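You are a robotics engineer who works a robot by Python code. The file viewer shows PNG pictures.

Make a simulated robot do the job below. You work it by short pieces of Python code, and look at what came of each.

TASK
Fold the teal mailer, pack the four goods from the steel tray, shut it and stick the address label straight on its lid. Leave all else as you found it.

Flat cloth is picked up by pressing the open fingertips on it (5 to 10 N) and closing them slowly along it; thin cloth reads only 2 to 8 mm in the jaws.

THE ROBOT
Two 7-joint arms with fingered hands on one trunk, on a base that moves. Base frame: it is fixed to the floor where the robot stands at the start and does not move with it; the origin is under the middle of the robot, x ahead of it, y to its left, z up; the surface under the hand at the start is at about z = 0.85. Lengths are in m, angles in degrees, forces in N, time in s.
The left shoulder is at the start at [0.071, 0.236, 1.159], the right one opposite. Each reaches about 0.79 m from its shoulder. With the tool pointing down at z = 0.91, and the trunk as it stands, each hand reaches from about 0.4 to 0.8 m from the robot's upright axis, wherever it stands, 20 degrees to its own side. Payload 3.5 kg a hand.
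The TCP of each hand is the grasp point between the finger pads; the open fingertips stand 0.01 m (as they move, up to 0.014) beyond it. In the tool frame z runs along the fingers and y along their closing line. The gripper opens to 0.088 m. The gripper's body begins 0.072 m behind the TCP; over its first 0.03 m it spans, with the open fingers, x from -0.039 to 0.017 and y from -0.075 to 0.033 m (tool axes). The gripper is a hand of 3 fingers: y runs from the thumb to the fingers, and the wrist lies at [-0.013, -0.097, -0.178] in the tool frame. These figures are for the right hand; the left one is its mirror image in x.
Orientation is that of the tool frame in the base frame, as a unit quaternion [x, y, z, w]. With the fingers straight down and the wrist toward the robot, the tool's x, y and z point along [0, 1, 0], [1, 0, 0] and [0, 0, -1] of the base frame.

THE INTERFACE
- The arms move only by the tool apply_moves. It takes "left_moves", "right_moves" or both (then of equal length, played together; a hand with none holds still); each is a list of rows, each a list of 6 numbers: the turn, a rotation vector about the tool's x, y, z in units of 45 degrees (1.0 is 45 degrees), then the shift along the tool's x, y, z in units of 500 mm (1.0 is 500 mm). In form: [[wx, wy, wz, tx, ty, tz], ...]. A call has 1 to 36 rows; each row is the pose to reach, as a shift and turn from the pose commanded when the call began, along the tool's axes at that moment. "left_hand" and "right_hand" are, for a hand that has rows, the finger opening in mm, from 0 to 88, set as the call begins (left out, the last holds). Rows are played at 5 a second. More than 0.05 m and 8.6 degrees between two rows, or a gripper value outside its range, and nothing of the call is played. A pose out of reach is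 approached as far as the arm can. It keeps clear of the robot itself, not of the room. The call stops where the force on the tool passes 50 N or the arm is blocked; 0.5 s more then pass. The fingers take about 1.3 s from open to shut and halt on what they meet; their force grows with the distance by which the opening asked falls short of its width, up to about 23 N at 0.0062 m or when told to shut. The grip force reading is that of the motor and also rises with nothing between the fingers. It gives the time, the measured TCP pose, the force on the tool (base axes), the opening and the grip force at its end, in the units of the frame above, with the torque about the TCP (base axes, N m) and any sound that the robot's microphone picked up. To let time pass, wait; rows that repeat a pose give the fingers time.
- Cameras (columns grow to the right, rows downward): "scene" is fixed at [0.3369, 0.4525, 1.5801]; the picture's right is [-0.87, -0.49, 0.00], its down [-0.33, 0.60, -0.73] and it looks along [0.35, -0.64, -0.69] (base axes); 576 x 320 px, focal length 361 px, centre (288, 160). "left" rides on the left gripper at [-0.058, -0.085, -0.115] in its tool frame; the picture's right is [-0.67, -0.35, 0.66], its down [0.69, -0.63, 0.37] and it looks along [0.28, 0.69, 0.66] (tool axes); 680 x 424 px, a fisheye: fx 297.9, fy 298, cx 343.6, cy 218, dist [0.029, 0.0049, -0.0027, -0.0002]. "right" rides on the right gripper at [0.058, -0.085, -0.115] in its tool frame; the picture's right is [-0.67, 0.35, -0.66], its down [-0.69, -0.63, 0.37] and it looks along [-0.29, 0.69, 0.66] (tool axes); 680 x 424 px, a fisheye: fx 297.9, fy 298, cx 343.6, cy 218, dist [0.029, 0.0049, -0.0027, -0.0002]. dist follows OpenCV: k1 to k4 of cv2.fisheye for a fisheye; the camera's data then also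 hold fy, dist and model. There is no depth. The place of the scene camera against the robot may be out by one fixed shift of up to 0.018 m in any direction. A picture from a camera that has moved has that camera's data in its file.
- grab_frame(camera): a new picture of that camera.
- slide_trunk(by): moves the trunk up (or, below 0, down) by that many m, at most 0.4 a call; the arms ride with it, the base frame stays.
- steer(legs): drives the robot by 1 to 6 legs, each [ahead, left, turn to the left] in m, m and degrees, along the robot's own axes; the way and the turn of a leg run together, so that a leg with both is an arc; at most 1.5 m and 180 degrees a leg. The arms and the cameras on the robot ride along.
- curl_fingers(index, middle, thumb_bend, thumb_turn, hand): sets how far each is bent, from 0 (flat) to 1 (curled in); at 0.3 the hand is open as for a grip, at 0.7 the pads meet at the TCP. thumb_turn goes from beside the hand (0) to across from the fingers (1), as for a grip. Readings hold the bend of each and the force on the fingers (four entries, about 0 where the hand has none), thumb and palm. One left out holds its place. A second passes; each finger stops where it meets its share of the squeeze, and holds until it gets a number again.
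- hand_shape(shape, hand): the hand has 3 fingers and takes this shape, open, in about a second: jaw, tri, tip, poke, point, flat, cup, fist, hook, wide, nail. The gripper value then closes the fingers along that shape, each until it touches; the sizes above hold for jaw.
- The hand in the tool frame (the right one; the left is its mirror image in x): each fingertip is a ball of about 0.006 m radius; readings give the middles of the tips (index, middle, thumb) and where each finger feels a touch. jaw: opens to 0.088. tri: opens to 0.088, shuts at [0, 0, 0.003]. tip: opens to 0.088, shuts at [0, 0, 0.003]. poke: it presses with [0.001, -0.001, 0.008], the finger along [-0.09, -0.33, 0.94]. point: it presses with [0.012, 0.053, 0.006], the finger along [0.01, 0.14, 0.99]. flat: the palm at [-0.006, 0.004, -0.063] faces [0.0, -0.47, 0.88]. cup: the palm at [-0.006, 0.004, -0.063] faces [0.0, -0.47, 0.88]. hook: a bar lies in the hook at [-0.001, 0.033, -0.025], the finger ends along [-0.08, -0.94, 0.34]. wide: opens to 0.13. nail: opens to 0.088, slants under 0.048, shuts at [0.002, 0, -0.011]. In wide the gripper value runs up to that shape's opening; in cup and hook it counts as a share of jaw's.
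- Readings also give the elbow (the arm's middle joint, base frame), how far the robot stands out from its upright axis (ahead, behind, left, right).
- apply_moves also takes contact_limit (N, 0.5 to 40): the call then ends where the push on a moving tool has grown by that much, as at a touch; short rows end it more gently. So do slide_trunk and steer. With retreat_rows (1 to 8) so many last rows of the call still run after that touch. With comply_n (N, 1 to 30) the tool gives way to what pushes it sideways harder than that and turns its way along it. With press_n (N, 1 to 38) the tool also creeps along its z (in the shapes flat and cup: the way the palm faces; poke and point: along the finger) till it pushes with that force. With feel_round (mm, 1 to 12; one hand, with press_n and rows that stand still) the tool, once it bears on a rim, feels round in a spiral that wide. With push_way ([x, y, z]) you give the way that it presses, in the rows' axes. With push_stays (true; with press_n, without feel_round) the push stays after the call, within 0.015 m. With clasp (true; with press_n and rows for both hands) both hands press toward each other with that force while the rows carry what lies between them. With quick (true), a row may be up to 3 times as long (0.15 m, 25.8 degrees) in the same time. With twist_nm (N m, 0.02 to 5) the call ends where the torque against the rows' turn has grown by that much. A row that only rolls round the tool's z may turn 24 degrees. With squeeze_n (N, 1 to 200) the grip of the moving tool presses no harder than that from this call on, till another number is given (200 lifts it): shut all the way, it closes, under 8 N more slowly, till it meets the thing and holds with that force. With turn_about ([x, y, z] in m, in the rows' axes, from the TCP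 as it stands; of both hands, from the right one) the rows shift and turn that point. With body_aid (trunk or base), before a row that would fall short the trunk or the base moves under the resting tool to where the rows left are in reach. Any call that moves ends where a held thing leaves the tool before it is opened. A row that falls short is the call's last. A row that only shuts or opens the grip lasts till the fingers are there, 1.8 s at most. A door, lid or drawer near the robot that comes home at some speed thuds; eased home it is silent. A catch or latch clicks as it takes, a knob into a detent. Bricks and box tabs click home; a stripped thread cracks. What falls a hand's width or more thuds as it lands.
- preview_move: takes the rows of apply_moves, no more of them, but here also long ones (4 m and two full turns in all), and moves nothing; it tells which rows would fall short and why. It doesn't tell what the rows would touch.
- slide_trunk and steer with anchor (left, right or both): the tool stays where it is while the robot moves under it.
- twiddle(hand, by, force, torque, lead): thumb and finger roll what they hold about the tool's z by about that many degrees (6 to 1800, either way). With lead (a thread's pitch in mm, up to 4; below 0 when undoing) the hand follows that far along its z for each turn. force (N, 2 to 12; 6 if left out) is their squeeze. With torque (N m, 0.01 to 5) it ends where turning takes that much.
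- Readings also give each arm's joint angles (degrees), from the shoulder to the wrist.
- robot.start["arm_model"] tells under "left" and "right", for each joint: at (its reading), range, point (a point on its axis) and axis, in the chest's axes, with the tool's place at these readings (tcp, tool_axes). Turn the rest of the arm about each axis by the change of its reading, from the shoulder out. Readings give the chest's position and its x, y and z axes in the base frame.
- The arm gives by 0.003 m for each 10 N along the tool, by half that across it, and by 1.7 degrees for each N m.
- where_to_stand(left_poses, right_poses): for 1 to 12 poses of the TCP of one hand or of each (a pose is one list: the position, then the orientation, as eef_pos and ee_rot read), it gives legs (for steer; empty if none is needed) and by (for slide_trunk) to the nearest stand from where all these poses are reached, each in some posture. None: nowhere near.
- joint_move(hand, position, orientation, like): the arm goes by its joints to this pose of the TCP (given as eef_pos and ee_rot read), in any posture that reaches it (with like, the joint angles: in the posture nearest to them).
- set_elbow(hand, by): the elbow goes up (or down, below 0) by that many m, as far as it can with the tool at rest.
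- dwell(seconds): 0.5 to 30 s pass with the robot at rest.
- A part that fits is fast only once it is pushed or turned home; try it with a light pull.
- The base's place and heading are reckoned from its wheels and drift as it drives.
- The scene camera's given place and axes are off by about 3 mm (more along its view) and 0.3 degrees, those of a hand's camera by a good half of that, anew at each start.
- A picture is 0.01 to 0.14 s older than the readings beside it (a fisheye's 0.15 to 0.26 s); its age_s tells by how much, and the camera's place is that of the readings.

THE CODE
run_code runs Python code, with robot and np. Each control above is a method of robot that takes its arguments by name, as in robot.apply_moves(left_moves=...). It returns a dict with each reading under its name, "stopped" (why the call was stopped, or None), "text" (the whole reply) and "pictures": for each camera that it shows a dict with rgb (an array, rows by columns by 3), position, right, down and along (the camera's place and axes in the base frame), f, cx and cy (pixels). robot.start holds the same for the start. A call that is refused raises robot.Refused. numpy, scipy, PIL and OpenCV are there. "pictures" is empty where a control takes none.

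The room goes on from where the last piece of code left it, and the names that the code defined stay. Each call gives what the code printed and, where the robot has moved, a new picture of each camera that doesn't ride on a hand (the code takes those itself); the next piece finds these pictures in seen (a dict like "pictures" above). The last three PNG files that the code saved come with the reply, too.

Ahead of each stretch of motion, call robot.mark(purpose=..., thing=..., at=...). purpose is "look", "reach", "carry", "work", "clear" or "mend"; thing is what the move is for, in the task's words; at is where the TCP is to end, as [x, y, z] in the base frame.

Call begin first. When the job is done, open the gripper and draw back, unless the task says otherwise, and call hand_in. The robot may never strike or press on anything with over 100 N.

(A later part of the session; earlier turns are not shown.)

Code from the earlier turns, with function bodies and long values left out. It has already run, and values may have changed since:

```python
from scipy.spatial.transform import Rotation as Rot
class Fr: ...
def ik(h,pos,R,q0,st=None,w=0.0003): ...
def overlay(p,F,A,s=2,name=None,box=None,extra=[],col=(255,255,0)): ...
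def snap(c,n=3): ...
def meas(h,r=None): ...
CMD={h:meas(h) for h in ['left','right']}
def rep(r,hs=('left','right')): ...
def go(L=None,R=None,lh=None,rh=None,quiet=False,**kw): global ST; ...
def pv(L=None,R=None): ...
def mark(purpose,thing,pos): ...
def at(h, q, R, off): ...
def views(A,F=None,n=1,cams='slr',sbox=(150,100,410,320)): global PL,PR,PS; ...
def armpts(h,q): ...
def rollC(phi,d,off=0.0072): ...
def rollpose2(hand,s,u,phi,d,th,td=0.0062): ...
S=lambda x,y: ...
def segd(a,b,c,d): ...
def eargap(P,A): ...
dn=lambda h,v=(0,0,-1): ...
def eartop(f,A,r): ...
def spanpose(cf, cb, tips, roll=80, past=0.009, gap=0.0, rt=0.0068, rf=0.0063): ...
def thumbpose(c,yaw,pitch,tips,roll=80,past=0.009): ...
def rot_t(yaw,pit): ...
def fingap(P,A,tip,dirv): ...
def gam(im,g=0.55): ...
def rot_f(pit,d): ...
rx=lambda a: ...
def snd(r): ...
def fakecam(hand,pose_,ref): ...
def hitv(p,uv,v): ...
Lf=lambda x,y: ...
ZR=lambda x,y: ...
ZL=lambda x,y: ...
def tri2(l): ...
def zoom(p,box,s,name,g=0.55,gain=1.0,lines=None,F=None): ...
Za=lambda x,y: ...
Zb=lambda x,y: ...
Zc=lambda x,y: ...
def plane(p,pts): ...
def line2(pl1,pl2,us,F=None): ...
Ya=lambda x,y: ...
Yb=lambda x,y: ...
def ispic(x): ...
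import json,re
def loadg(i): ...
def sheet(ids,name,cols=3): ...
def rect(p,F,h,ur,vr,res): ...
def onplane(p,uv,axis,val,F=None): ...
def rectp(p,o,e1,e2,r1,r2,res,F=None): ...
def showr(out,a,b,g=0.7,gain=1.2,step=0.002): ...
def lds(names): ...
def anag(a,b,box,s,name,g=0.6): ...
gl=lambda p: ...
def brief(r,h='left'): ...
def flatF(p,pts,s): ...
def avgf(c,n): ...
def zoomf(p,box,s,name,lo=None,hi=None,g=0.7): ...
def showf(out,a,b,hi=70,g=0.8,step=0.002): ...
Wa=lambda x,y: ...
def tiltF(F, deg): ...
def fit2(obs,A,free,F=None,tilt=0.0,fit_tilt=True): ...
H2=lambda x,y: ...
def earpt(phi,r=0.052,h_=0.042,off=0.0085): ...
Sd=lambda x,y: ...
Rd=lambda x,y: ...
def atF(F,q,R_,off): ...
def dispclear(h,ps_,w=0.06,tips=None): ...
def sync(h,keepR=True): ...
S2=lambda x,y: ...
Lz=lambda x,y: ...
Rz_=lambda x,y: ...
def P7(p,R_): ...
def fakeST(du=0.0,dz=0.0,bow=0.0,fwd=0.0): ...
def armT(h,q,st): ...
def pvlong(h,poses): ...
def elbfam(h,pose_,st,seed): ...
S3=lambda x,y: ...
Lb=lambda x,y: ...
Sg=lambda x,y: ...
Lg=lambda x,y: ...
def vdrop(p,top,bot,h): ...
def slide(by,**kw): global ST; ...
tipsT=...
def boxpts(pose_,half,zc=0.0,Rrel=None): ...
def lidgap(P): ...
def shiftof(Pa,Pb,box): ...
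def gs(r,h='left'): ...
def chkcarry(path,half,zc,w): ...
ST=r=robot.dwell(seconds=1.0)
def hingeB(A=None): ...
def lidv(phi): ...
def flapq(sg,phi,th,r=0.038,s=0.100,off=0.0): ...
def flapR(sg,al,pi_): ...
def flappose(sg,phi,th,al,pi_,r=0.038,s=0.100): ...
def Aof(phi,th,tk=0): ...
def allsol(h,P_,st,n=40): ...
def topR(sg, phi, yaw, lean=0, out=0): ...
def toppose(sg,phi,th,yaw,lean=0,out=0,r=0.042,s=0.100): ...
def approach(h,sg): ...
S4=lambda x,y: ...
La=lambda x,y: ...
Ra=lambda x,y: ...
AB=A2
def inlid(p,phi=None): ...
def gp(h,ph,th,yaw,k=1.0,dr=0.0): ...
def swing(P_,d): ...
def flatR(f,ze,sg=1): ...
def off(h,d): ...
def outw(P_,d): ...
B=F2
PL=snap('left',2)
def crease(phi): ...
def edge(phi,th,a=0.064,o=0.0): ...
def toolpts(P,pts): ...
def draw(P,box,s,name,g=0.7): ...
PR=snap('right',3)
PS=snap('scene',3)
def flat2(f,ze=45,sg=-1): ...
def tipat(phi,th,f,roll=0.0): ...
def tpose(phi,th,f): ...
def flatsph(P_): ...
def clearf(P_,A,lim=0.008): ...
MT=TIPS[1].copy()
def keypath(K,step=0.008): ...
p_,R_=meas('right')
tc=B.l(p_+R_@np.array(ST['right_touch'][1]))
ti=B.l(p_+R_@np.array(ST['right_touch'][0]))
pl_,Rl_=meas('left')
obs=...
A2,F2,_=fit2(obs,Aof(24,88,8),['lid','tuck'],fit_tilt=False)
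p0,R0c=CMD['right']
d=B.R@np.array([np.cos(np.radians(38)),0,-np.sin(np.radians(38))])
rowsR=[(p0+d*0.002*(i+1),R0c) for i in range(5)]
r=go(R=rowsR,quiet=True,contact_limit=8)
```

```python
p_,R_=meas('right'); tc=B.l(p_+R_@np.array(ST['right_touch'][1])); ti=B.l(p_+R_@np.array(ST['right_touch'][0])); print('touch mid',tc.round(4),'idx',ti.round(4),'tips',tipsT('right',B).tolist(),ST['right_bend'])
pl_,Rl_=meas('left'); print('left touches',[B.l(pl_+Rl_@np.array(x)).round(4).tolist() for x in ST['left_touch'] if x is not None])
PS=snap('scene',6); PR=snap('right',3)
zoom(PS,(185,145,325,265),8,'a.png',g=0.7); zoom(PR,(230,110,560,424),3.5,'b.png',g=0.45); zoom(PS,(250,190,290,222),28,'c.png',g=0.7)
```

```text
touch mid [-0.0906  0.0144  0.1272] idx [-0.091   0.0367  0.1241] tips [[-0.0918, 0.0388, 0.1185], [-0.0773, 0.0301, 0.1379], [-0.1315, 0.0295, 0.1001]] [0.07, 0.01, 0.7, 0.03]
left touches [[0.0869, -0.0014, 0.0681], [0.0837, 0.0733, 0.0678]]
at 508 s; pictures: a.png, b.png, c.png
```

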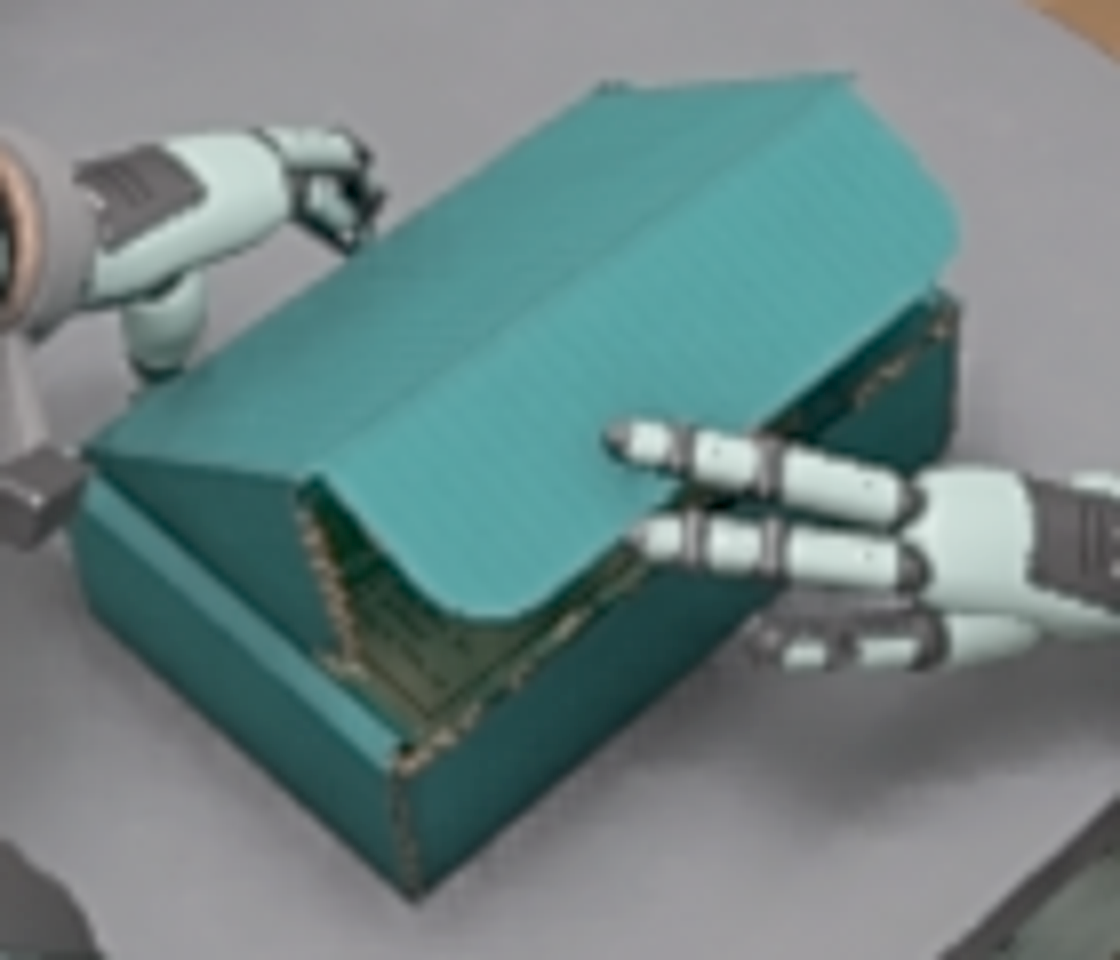

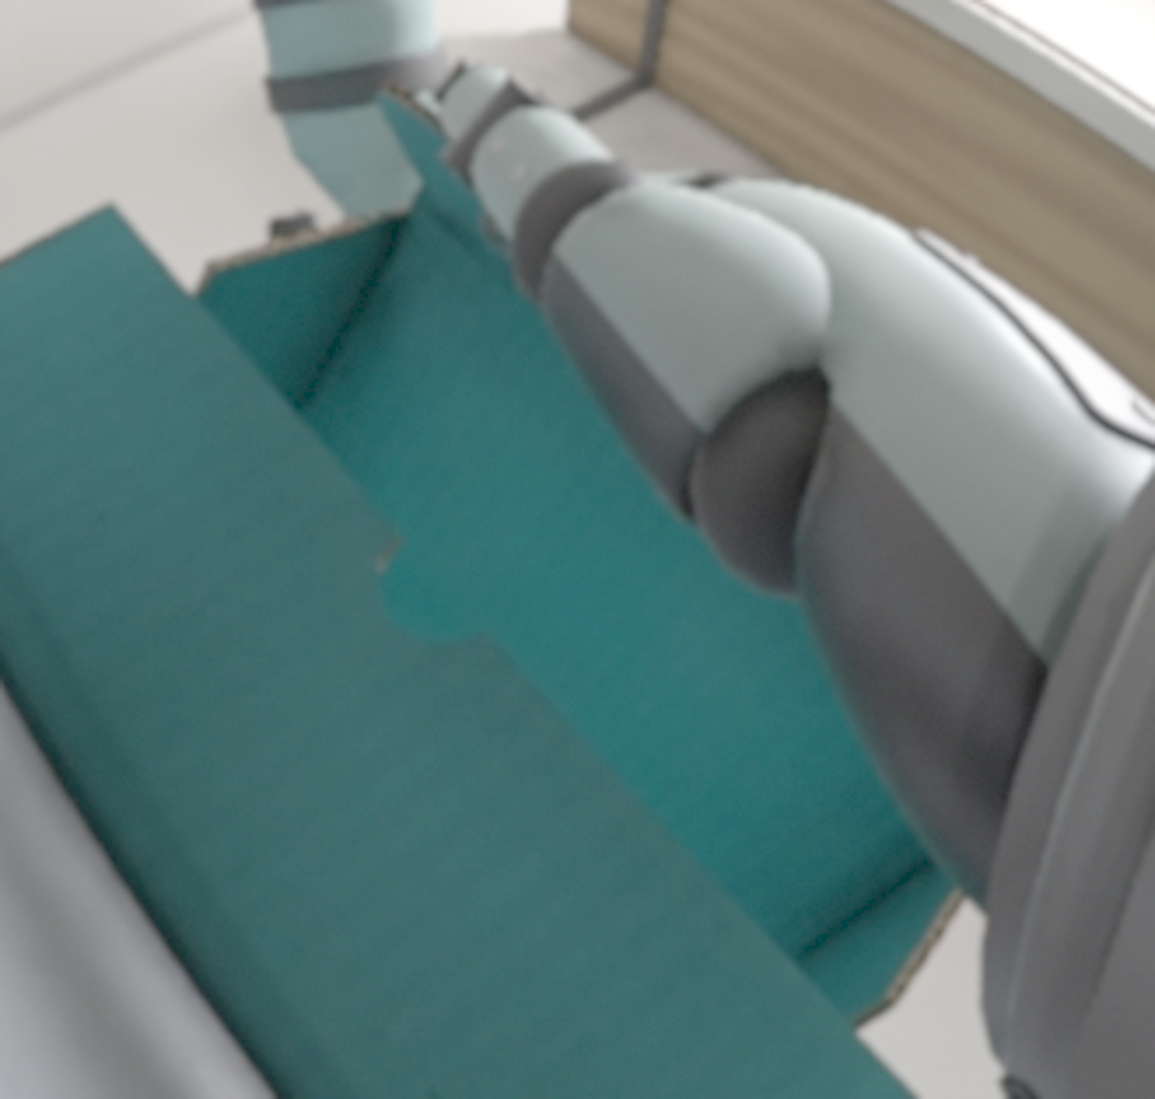

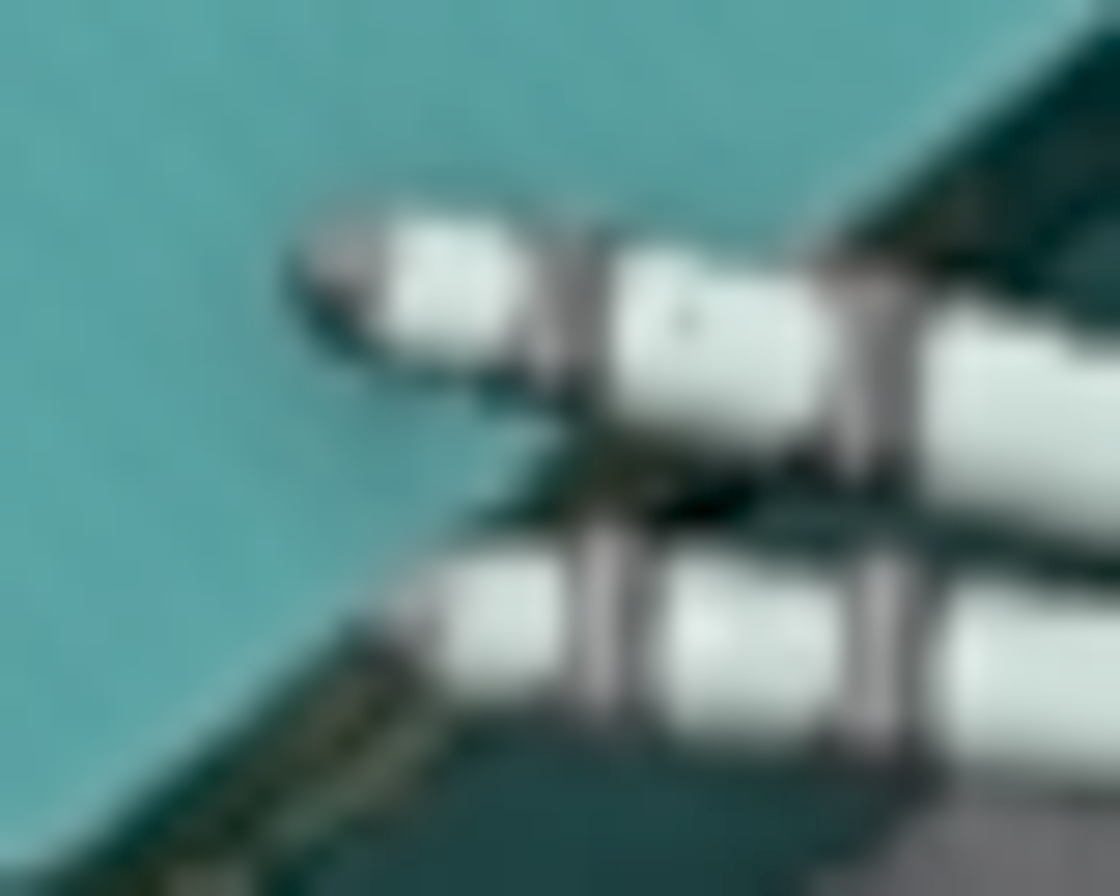

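```python
obs=[(PS,'lid',2,222.5,205),(PS,'lid',1,291.9,154.3),(PS,'lid',3,195.6,201),(PS,'front',5,235,241),(PS,'front',1,304.4,183.1),(PS,'front',6,236.9,257.8),(PS,'flL',5,229,227.5),(PS,'tuck',3,250,221.5),(PS,'tuck',2,303.5,179),
(PR,'lid',2,350,162.9),(PR,'flL',5,290,186.3),(PR,'flL',6,345.7,170.6),(PR,'front',5,261.7,168.3),(PR,'front',4,344.3,264.3),(PR,'front',2,370,291.4),(PR,'flR',5,484.3,395.7),(PR,'tuck',3,342,135.7)]
A2,F2,_=fit2(obs,Aof(36,88,58),['lid','tuck'],fit_tilt=False)
print('phi',180-A2['lid']-A2['back'])
B1=B
print('in new frame: touches',F2.l(B.w(tc)).round(4),F2.l(B.w(ti)).round(4),'tips',tipsT('right',F2).tolist(),'left',[F2.l(pl_+Rl_@np.array(x)).round(4).tolist() for x in ST['left_touch'] if x is not None])
print('edge model',edge(180-A2['lid']-A2['back'],A2['tuck']).round(4),'cmd tip',F2.l(CMD['right'][0]+CMD['right'][1]@MT).round(4))
overlay(PS,F2,A2,8,'a.png',box=(185,145,325,265)); overlay(PR,F2,A2,3.5,'b.png',box=(230,110,560,424))
```

```text
{'lid': 58.7, 'tuck': 58.4, 'du': 9.7, 'dv': 0.2, 'dyaw': 1.9, 'tilt': 0.0} res [0. 1. 1. 1. 2. 0. 1. 0. 0. 4. 2. 1. 0. 1. 2. 4. 3. 1. 1. 2. 1. 1. 1. 1.
 2. 2. 0. 0. 1. 0. 1. 1. 0. 0. 0.]
phi 34.75639414376312
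in new frame: touches [-0.0998  0.0175  0.1272] [-0.0995  0.0398  0.1241] tips [[-0.1002, 0.0419, 0.1185], [-0.086, 0.0328, 0.1379], [-0.1402, 0.0339, 0.1001]] left [[0.0771, -0.0041, 0.0681], [0.0763, 0.0706, 0.0678]]
edge model [-0.0987  0.      0.1258] cmd tip [-0.0824  0.0355  0.1372]
at 508 s; pictures: a.png, b.png
```

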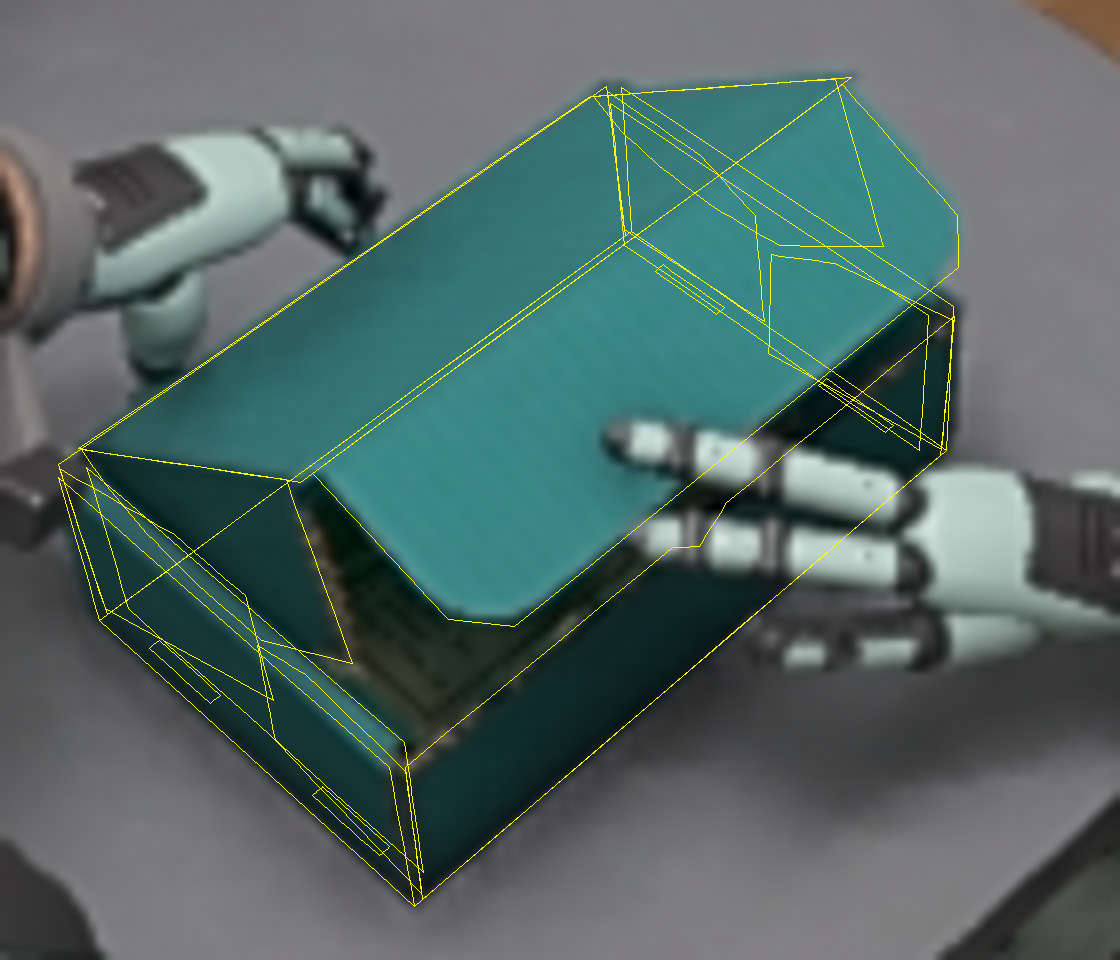

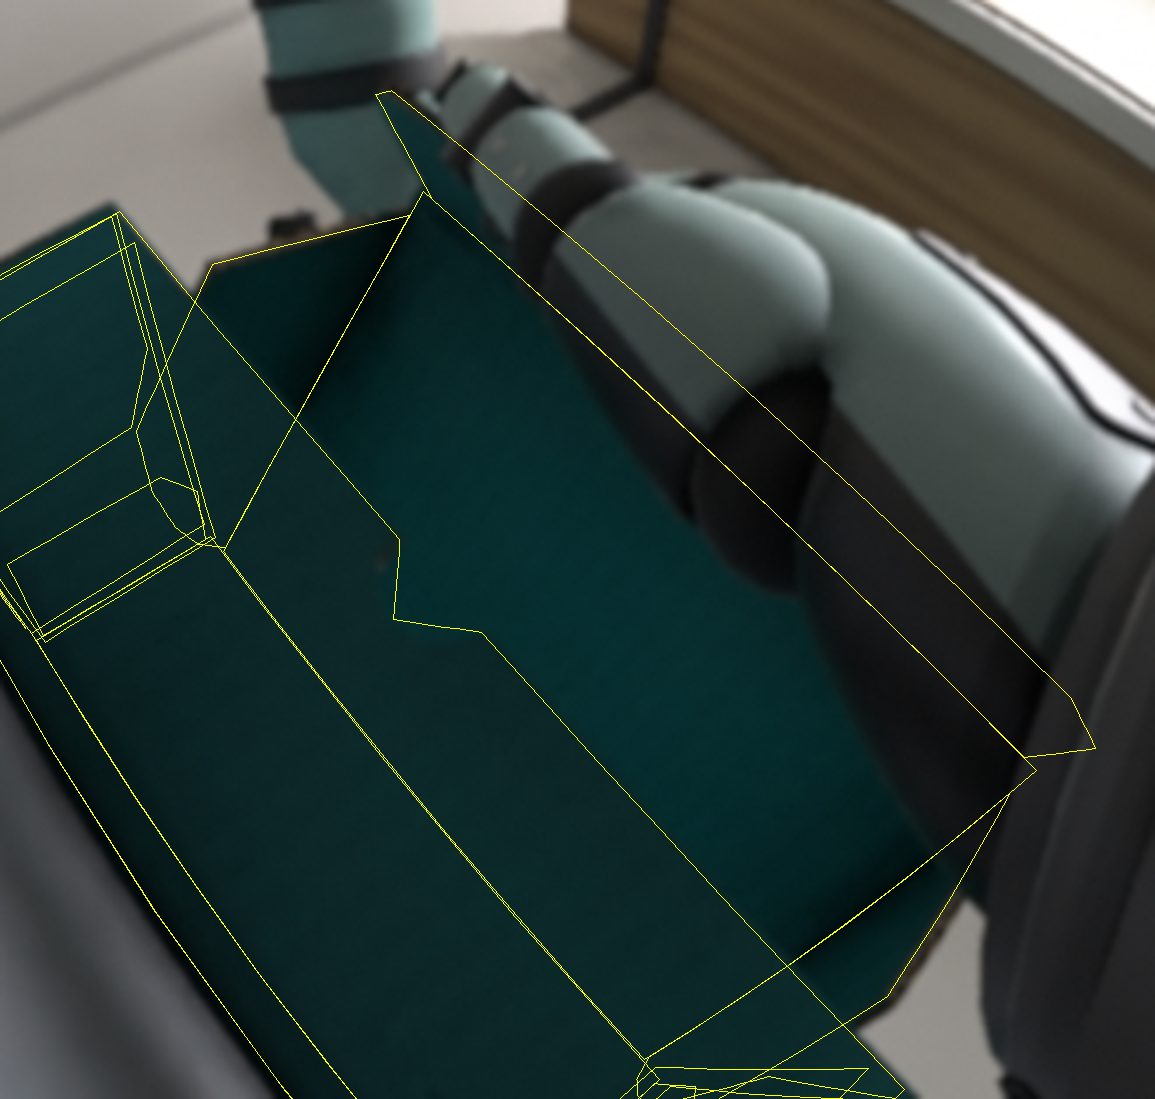

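```python
B=Fr(F2.w([-0.001,0,0]),F2.yaw); AB.update(A2); H=hingeB()
OV=0.017; VT=0.0355
def tposec(phi,th,f,comp=(0.004,0,-0.0008),ze=47): return at(None,tipat(phi,th,f)+np.array(comp),flat2(f,ze),MT)
x0=tposec(34.8,58.4,23); print('start mismatch',((CMD['right'][0]+CMD['right'][1]@MT-x0[0]-x0[1]@MT)@B.R*1000).round(1),np.degrees(Rot.from_matrix(x0[1].T@CMD['right'][1]).magnitude()).round(1))
x0=tposec(34.8,58.4,23,ze=43.1); print(np.degrees(Rot.from_matrix(x0[1].T@CMD['right'][1]).magnitude()).round(1))
KP=keypath([(34.8,58.4,23),(32.5,80,13),(30,101,0)],step=0.006)
rowsR=[tposec(*k,ze=43.5) for k in KP]; print(len(rowsR))
q=np.array(ST['right_joint angles'],float); ok=True
for i,(k,x) in enumerate(zip(KP,rowsR)):
    q,e,a_=ik('right',*x,q,ST); c=clearf(x,Aof(k[0],88,k[1]))
    print(k.round(1),B.l(x[0]+x[1]@MT).round(4),c,round(e,1),q.round(),armT('right',q,ST)[1])
    if c[1][1]<5: ok=False
r=pv(R=rowsR)
if ok and 'every row' in r['text']:
    mark('work','teal mailer tuck flap: fold it down',rowsR[-1][0])
    r=go(R=rowsR,quiet=True,contact_limit=10); rep(r); gs(r,'right'); gs(r,'left'); snd(r)
    views(Aof(30,88,101),n=3)
```

```text
start mismatch [ 0.8  0.  -2.1] 3.8
0.8
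7
[34.3 63.3 21.1] [-0.0809  0.0355  0.1344] ({'tuck/f0': -3, 'tuck/f1': -3}, ('wrist', 11)) 0.0 [  6.  27. -43. 106.  30.   9. -28.] [-0.432 -0.339  0.094]
[33.7 69.1 18.4] [-0.079   0.0355  0.1288] ({'tuck/f0': 0, 'tuck/f1': -3}, ('wrist', 13)) 0.0 [  6.  27. -43. 106.  31.   7. -27.] [-0.435 -0.337  0.093]
[33.  75.7 15.3] [-0.0763  0.0355  0.123 ] ({'tuck/f0': 3, 'tuck/f1': -3}, ('wrist', 16)) 0.0 [  5.  26. -42. 107.  33.   3. -25.] [-0.439 -0.335  0.092]
[32.2 82.5 11.7] [-0.0731  0.0355  0.1176] ({'tuck/f0': 6, 'tuck/f1': -4}, ('wrist', 21)) 0.0 [  4.  25. -40. 108.  35.  -2. -23.] [-0.443 -0.332  0.09 ]
[31.4 89.2  7.7] [-0.0695  0.0355  0.1128] ({'tuck/f1': -4}, ('wrist', 27)) 0.0 [  3.  24. -39. 109.  37.  -8. -20.] [-0.447 -0.327  0.088]
[30.7 95.6  3.7] [-0.0659  0.0355  0.109 ] ({'tuck/f1': -4}, ('wrist', 34)) 0.0 [  3.  23. -37. 111.  39. -14. -17.] [-0.45  -0.322  0.086]
[ 30. 101.   0.] [-0.0628  0.0355  0.1061] ({'tuck/f1': -4}, ('wrist', 41)) 0.0 [  2.  22. -35. 112.  40. -20. -13.] [-0.452 -0.317  0.084]
preview: every row is in reach
right fingertips at the last pose, as now bent (base frame): [[0.629, 0.063, 0.945], [0.647, 0.049, 0.956], [0.584, 0.065, 0.945]]
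L tcp [0.0873 0.0257 0.0452] err [ 1.1 -1.2  2.2] F [5.5 0.6 2.2] w 0.0794 g 0.2 ff [2.3, 0.0, 0.0, 0.0, 3.0, 0.0] 
   tips [[0.0831, -0.0178, 0.0534], [0.0969, -0.0186, 0.055], [0.0888, 0.068, 0.0305]] q [65, 23, -54, 44, 131, -65, -62] elb [-0.17  0.29  0.25]
R tcp [-0.1107  0.0039  0.0321] err [-3.  -1.7 -0.7] F [-5.1 -0.   1.9] w 0.0002 g 0.0 ff [0.1, 4.2, 0.1, 0.0, 0.1, 0.0] 
   tips [[-0.0871, 0.0425, 0.1035], [-0.0691, 0.035, 0.0933], [-0.13, 0.0327, 0.0917]] q [2, 22, -35, 113, 43, -19, -17] elb [-0.47 -0.31  0.09]
t 510.3 | left_touch: [[-0.01, 0.0408, -0.0141], -, [-0.0073, -0.0358, -0.0342]] | right_touch: [-, [-0.0115, 0.0855, -0.0044], -] | right joints allow a turn about the tool's z of: [20.0, -160.0]
510.3 None 0.0002 0.0 [0.1, 4.2, 0.1, 0.0, 0.1, 0.0] [-5.0, 1.2, 1.9] touch [None, [-0.0115, 0.0855, -0.0044], None] tips [[0.0104, 0.0815, -0.02], [-0.0075, 0.0796, -0.0073], [0.0335, 0.0467, -0.0382]]
510.3 None 0.0794 0.2 [2.3, 0.0, 0.0, 0.0, 3.0, 0.0] [5.5, -0.7, 2.2] touch [[-0.01, 0.0408, -0.0141], None, [-0.0073, -0.0358, -0.0342]] tips [[-0.0045, 0.0442, 0.003], [0.0093, 0.0454, 0.0028], [0.0013, -0.0446, 0.0034]]
at 511 s; pictures: scene, a.png, b.png, c.png
```

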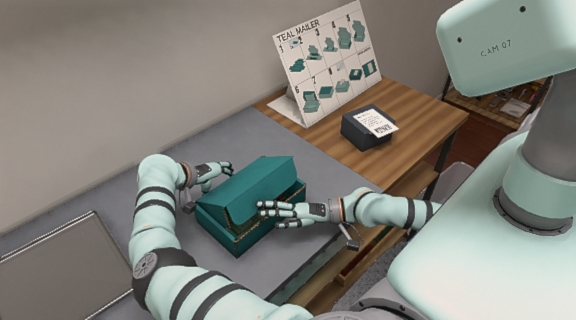

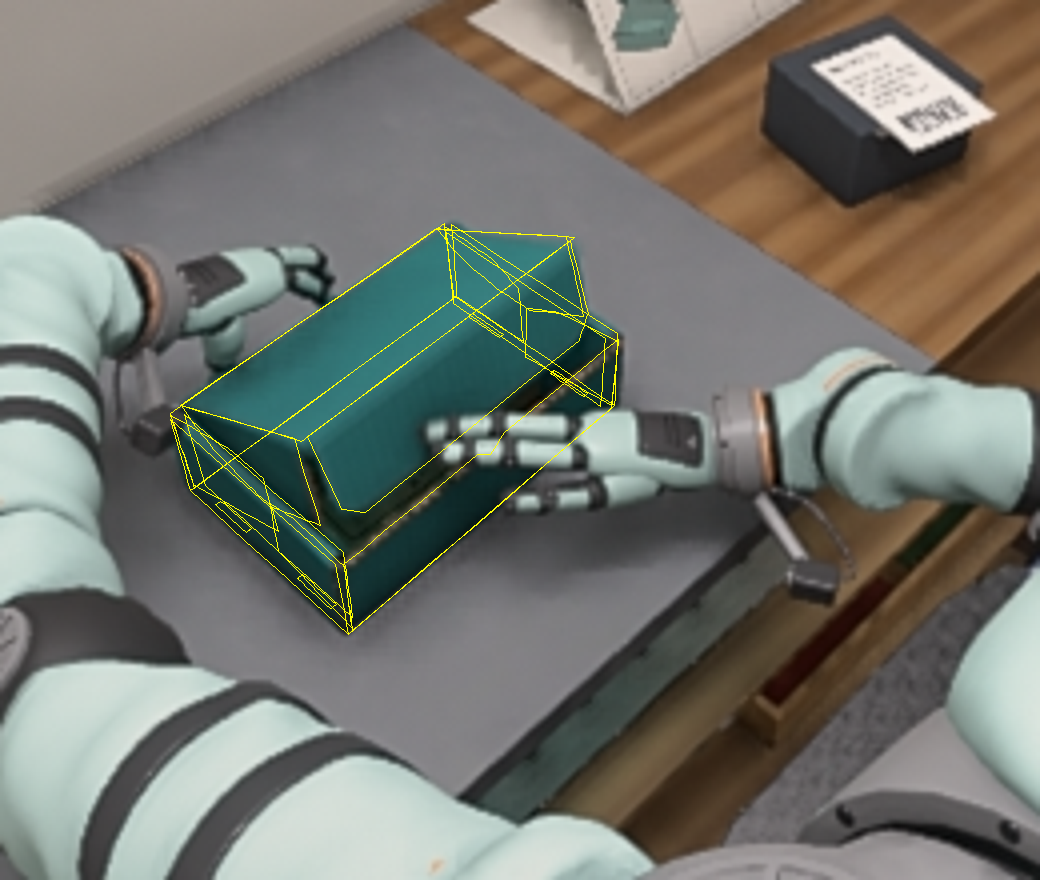

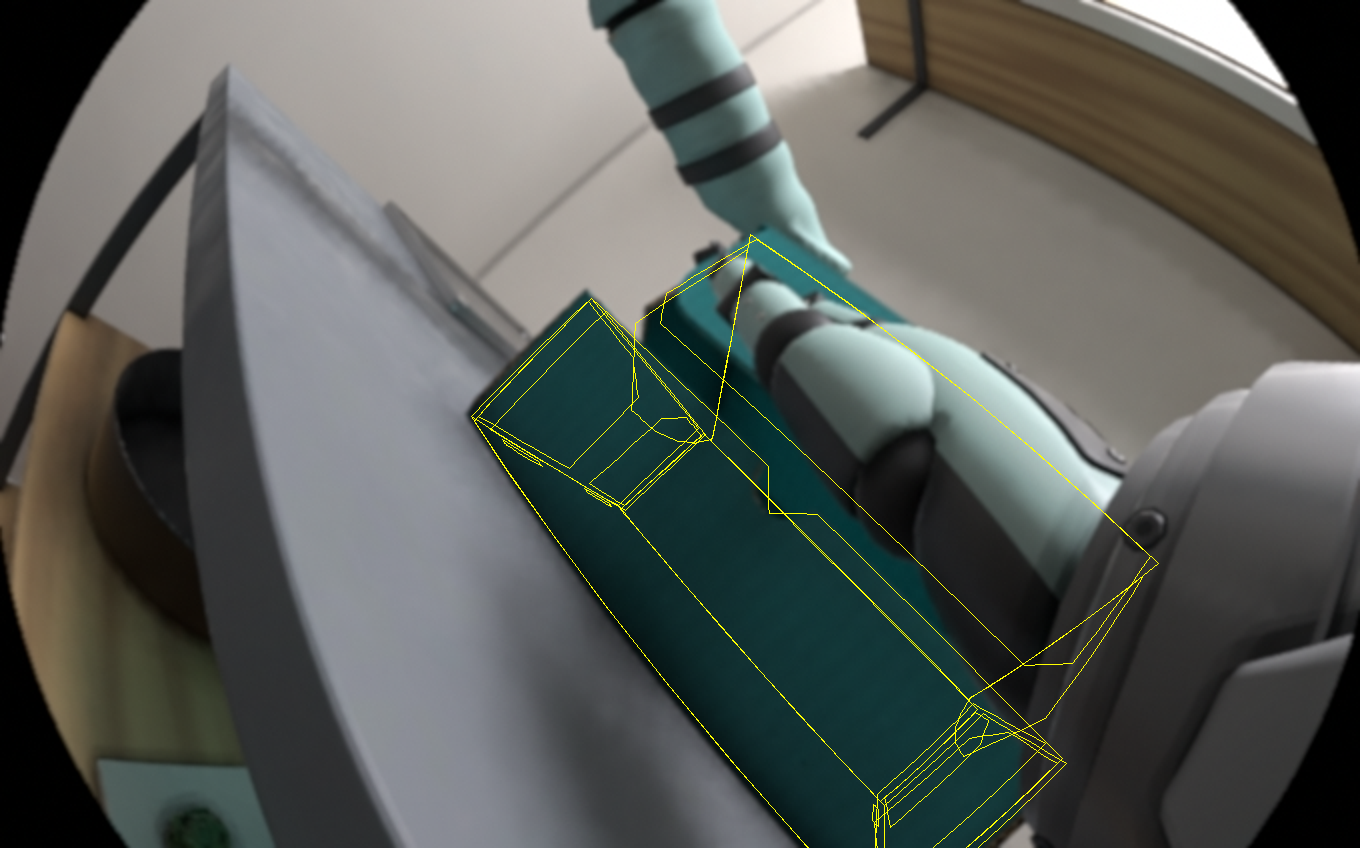

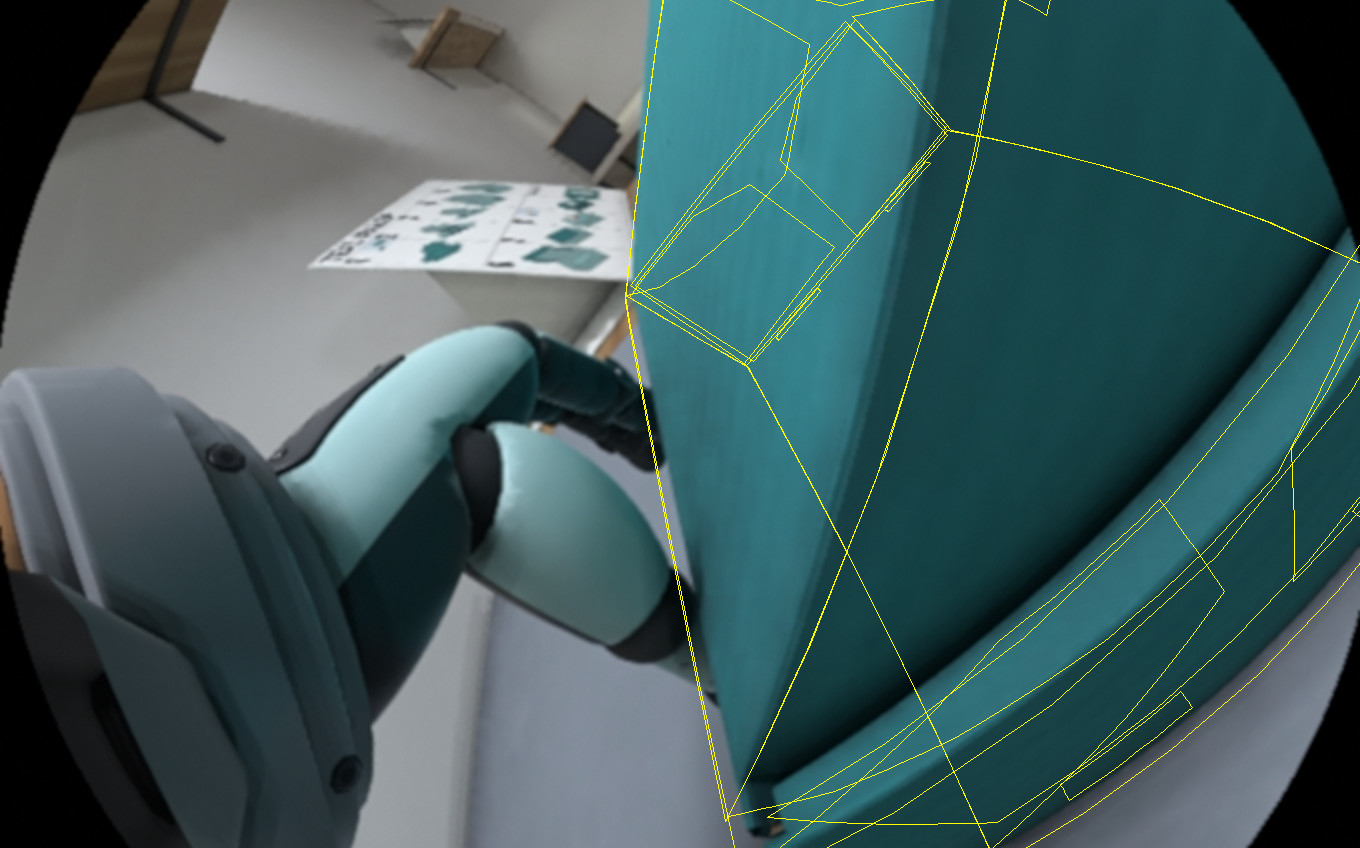

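```python
p_,R_=meas('right'); tc=B.l(p_+R_@np.array(ST['right_touch'][1])); print('touch mid',tc.round(4),'tips',tipsT('right',B).tolist(),ST['right_bend'])
pl_,Rl_=meas('left'); print('left touches',[B.l(pl_+Rl_@np.array(x)).round(4).tolist() for x in ST['left_touch'] if x is not None])
r=robot.preview_move(right_moves=[[0,0,0,0,0,0]]); line=[l for l in r['text'].split('\n') if l.startswith('right fingertips at')][0]; print(((np.array(json.loads(line.split('): ')[1]))-CMD['right'][0])@CMD['right'][1]).round(4).tolist())
PS=snap('scene',6); PR=snap('right',3)
zoom(PS,(185,145,325,265),8,'a.png',g=0.6); zoom(PR,(230,100,560,424),3.5,'b.png',g=0.45); zoom(PS,(240,190,290,230),22,'c.png',g=0.55)
```

```text
touch mid [-0.0619  0.0365  0.0955] tips [[-0.0871, 0.0425, 0.1035], [-0.0691, 0.035, 0.0933], [-0.13, 0.0327, 0.0917]] [0.0, 0.08, 0.72, 0.06]
left touches [[0.0762, -0.0103, 0.0685], [0.0771, 0.0689, 0.0683]]
[[0.0112, 0.0802, -0.0201], [-0.0094, 0.0921, -0.0212], [0.0332, 0.0459, -0.0394]]
at 511 s; pictures: scene, a.png, b.png, c.png
```

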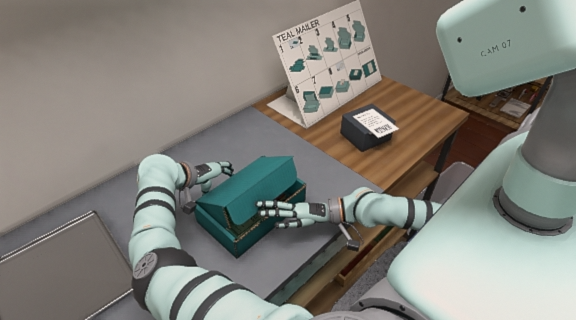

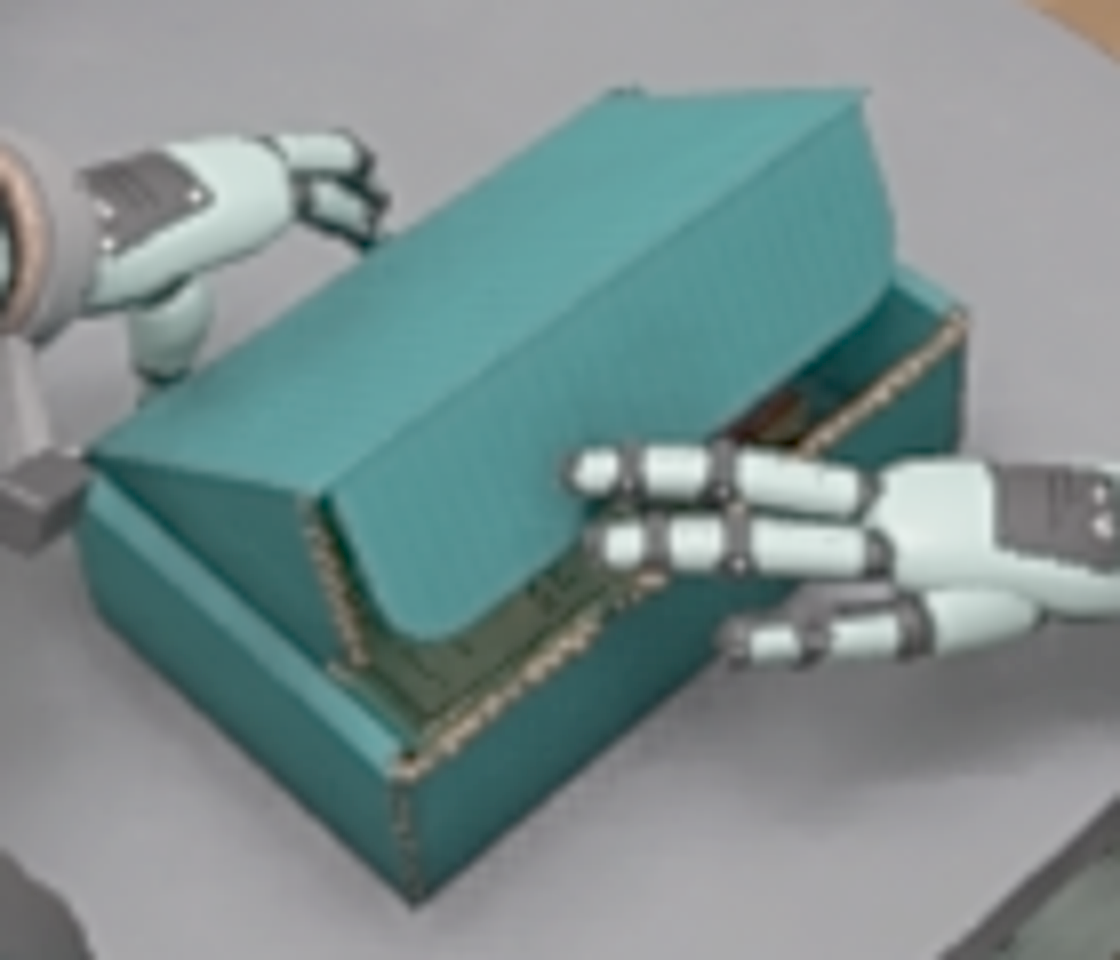

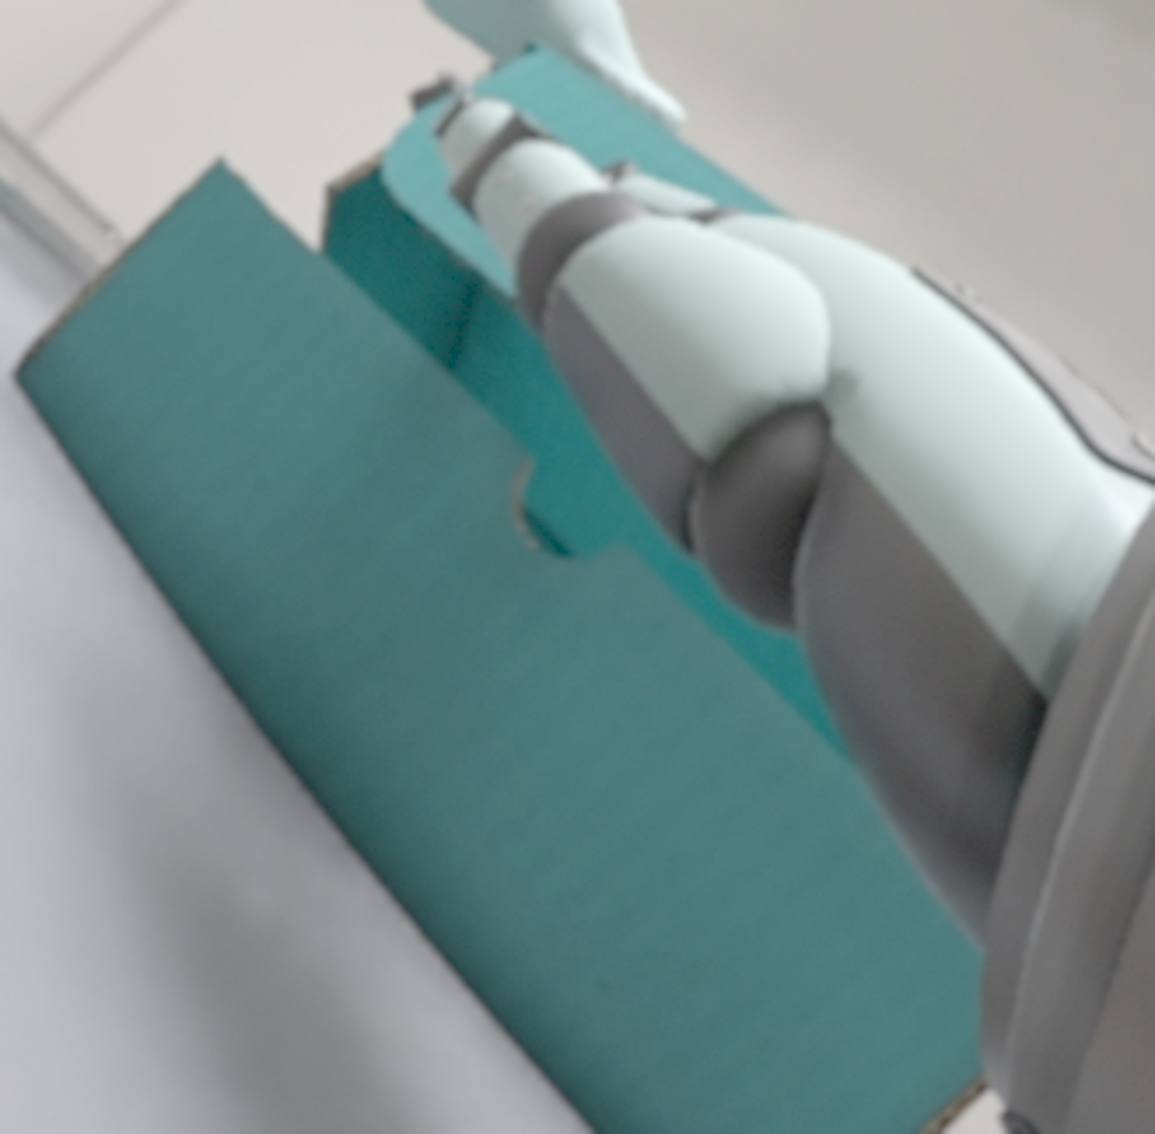

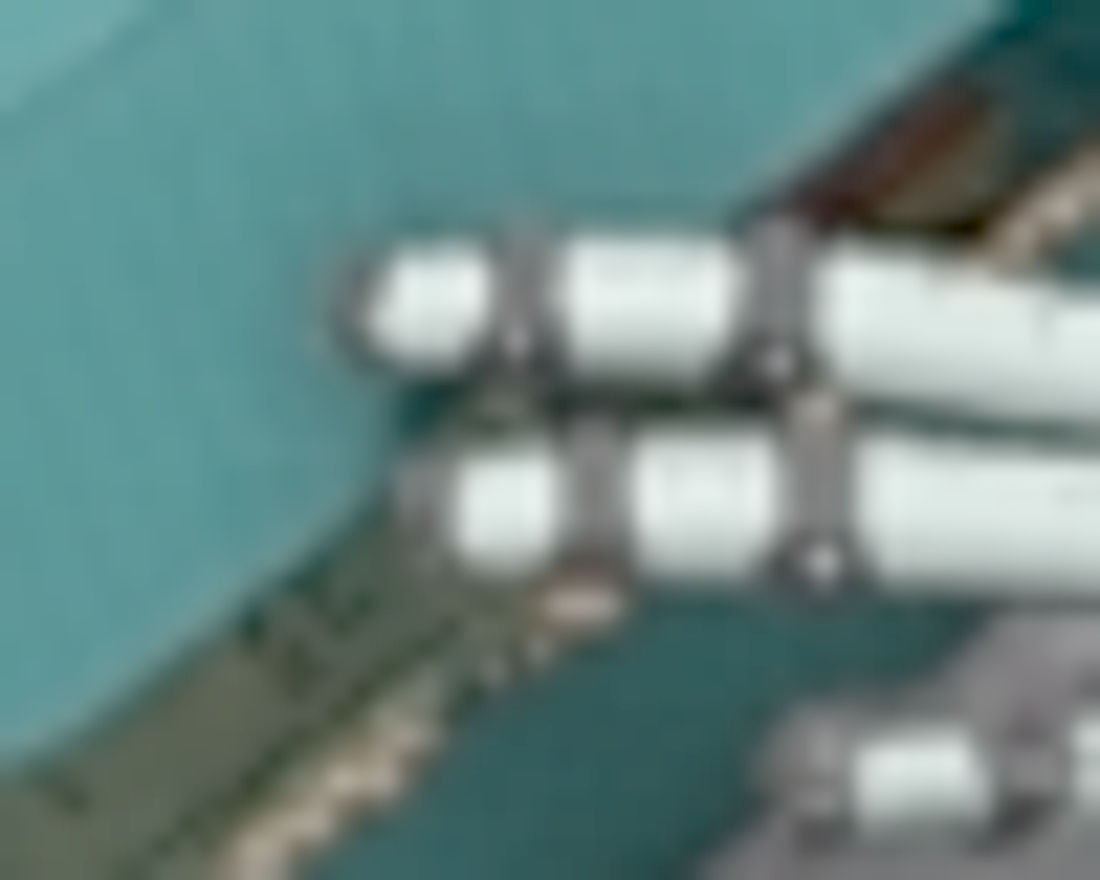

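```python
obs=[(PS,'lid',2,224,207.1),(PS,'lid',1,293.5,156.3),(PS,'lid',3,196,201.5),(PS,'front',5,235.3,241.3),(PS,'front',1,305.3,184.4),(PS,'front',6,236.9,258.5),(PS,'flL',5,230,227.5),(PS,'tuck',3,241.9,224),(PS,'tuck',2,292.8,184.8),
(PR,'lid',2,381.4,112.9),(PR,'flL',5,323.7,154.3),(PR,'front',5,293.1,145.1),(PR,'front',6,234.3,207.4),(PR,'front',4,382.3,230.6),(PR,'front',2,407.7,255.1),(PR,'tuck',3,342.9,157.1)]
A2,F2,_=fit2(obs,Aof(33,88,100),['lid','tuck'],fit_tilt=False)
ph=180-A2['lid']-A2['back']; print('phi',ph)
tipn=np.array(json.loads(line.split('): ')[1]))
print('tips now (cmd based) in new frame',F2.l(tipn).round(4).tolist(),'meas offset',((meas('right')[0]-CMD['right'][0])@F2.R).round(4))
print('edge model',edge(ph,A2['tuck']).round(4),'crease',crease(ph).round(4))
overlay(PS,F2,A2,8,'a.png',box=(185,145,325,265)); overlay(PR,F2,A2,3.5,'b.png',box=(230,100,560,424))
```

```text
{'lid': 59.6, 'tuck': 105.9, 'du': -2.5, 'dv': 0.2, 'dyaw': -0.5, 'tilt': 0.0} res [1. 0. 1. 0. 1. 0. 2. 1. 0. 3. 3. 0. 0. 4. 6. 2. 2. 6. 1. 1. 1. 1. 1. 2.
 1. 2. 0. 0. 0. 0. 3. 0. 0.]
phi 33.906577007775724
tips now (cmd based) in new frame [[-0.0816, 0.0429, 0.103], [-0.0617, 0.0335, 0.112], [-0.1243, 0.0322, 0.093]] meas offset [-0.003  -0.0017 -0.0007]
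edge model [-0.0611  0.      0.0888] crease [-0.0413  0.      0.1497]
at 511 s; pictures: a.png, b.png
```

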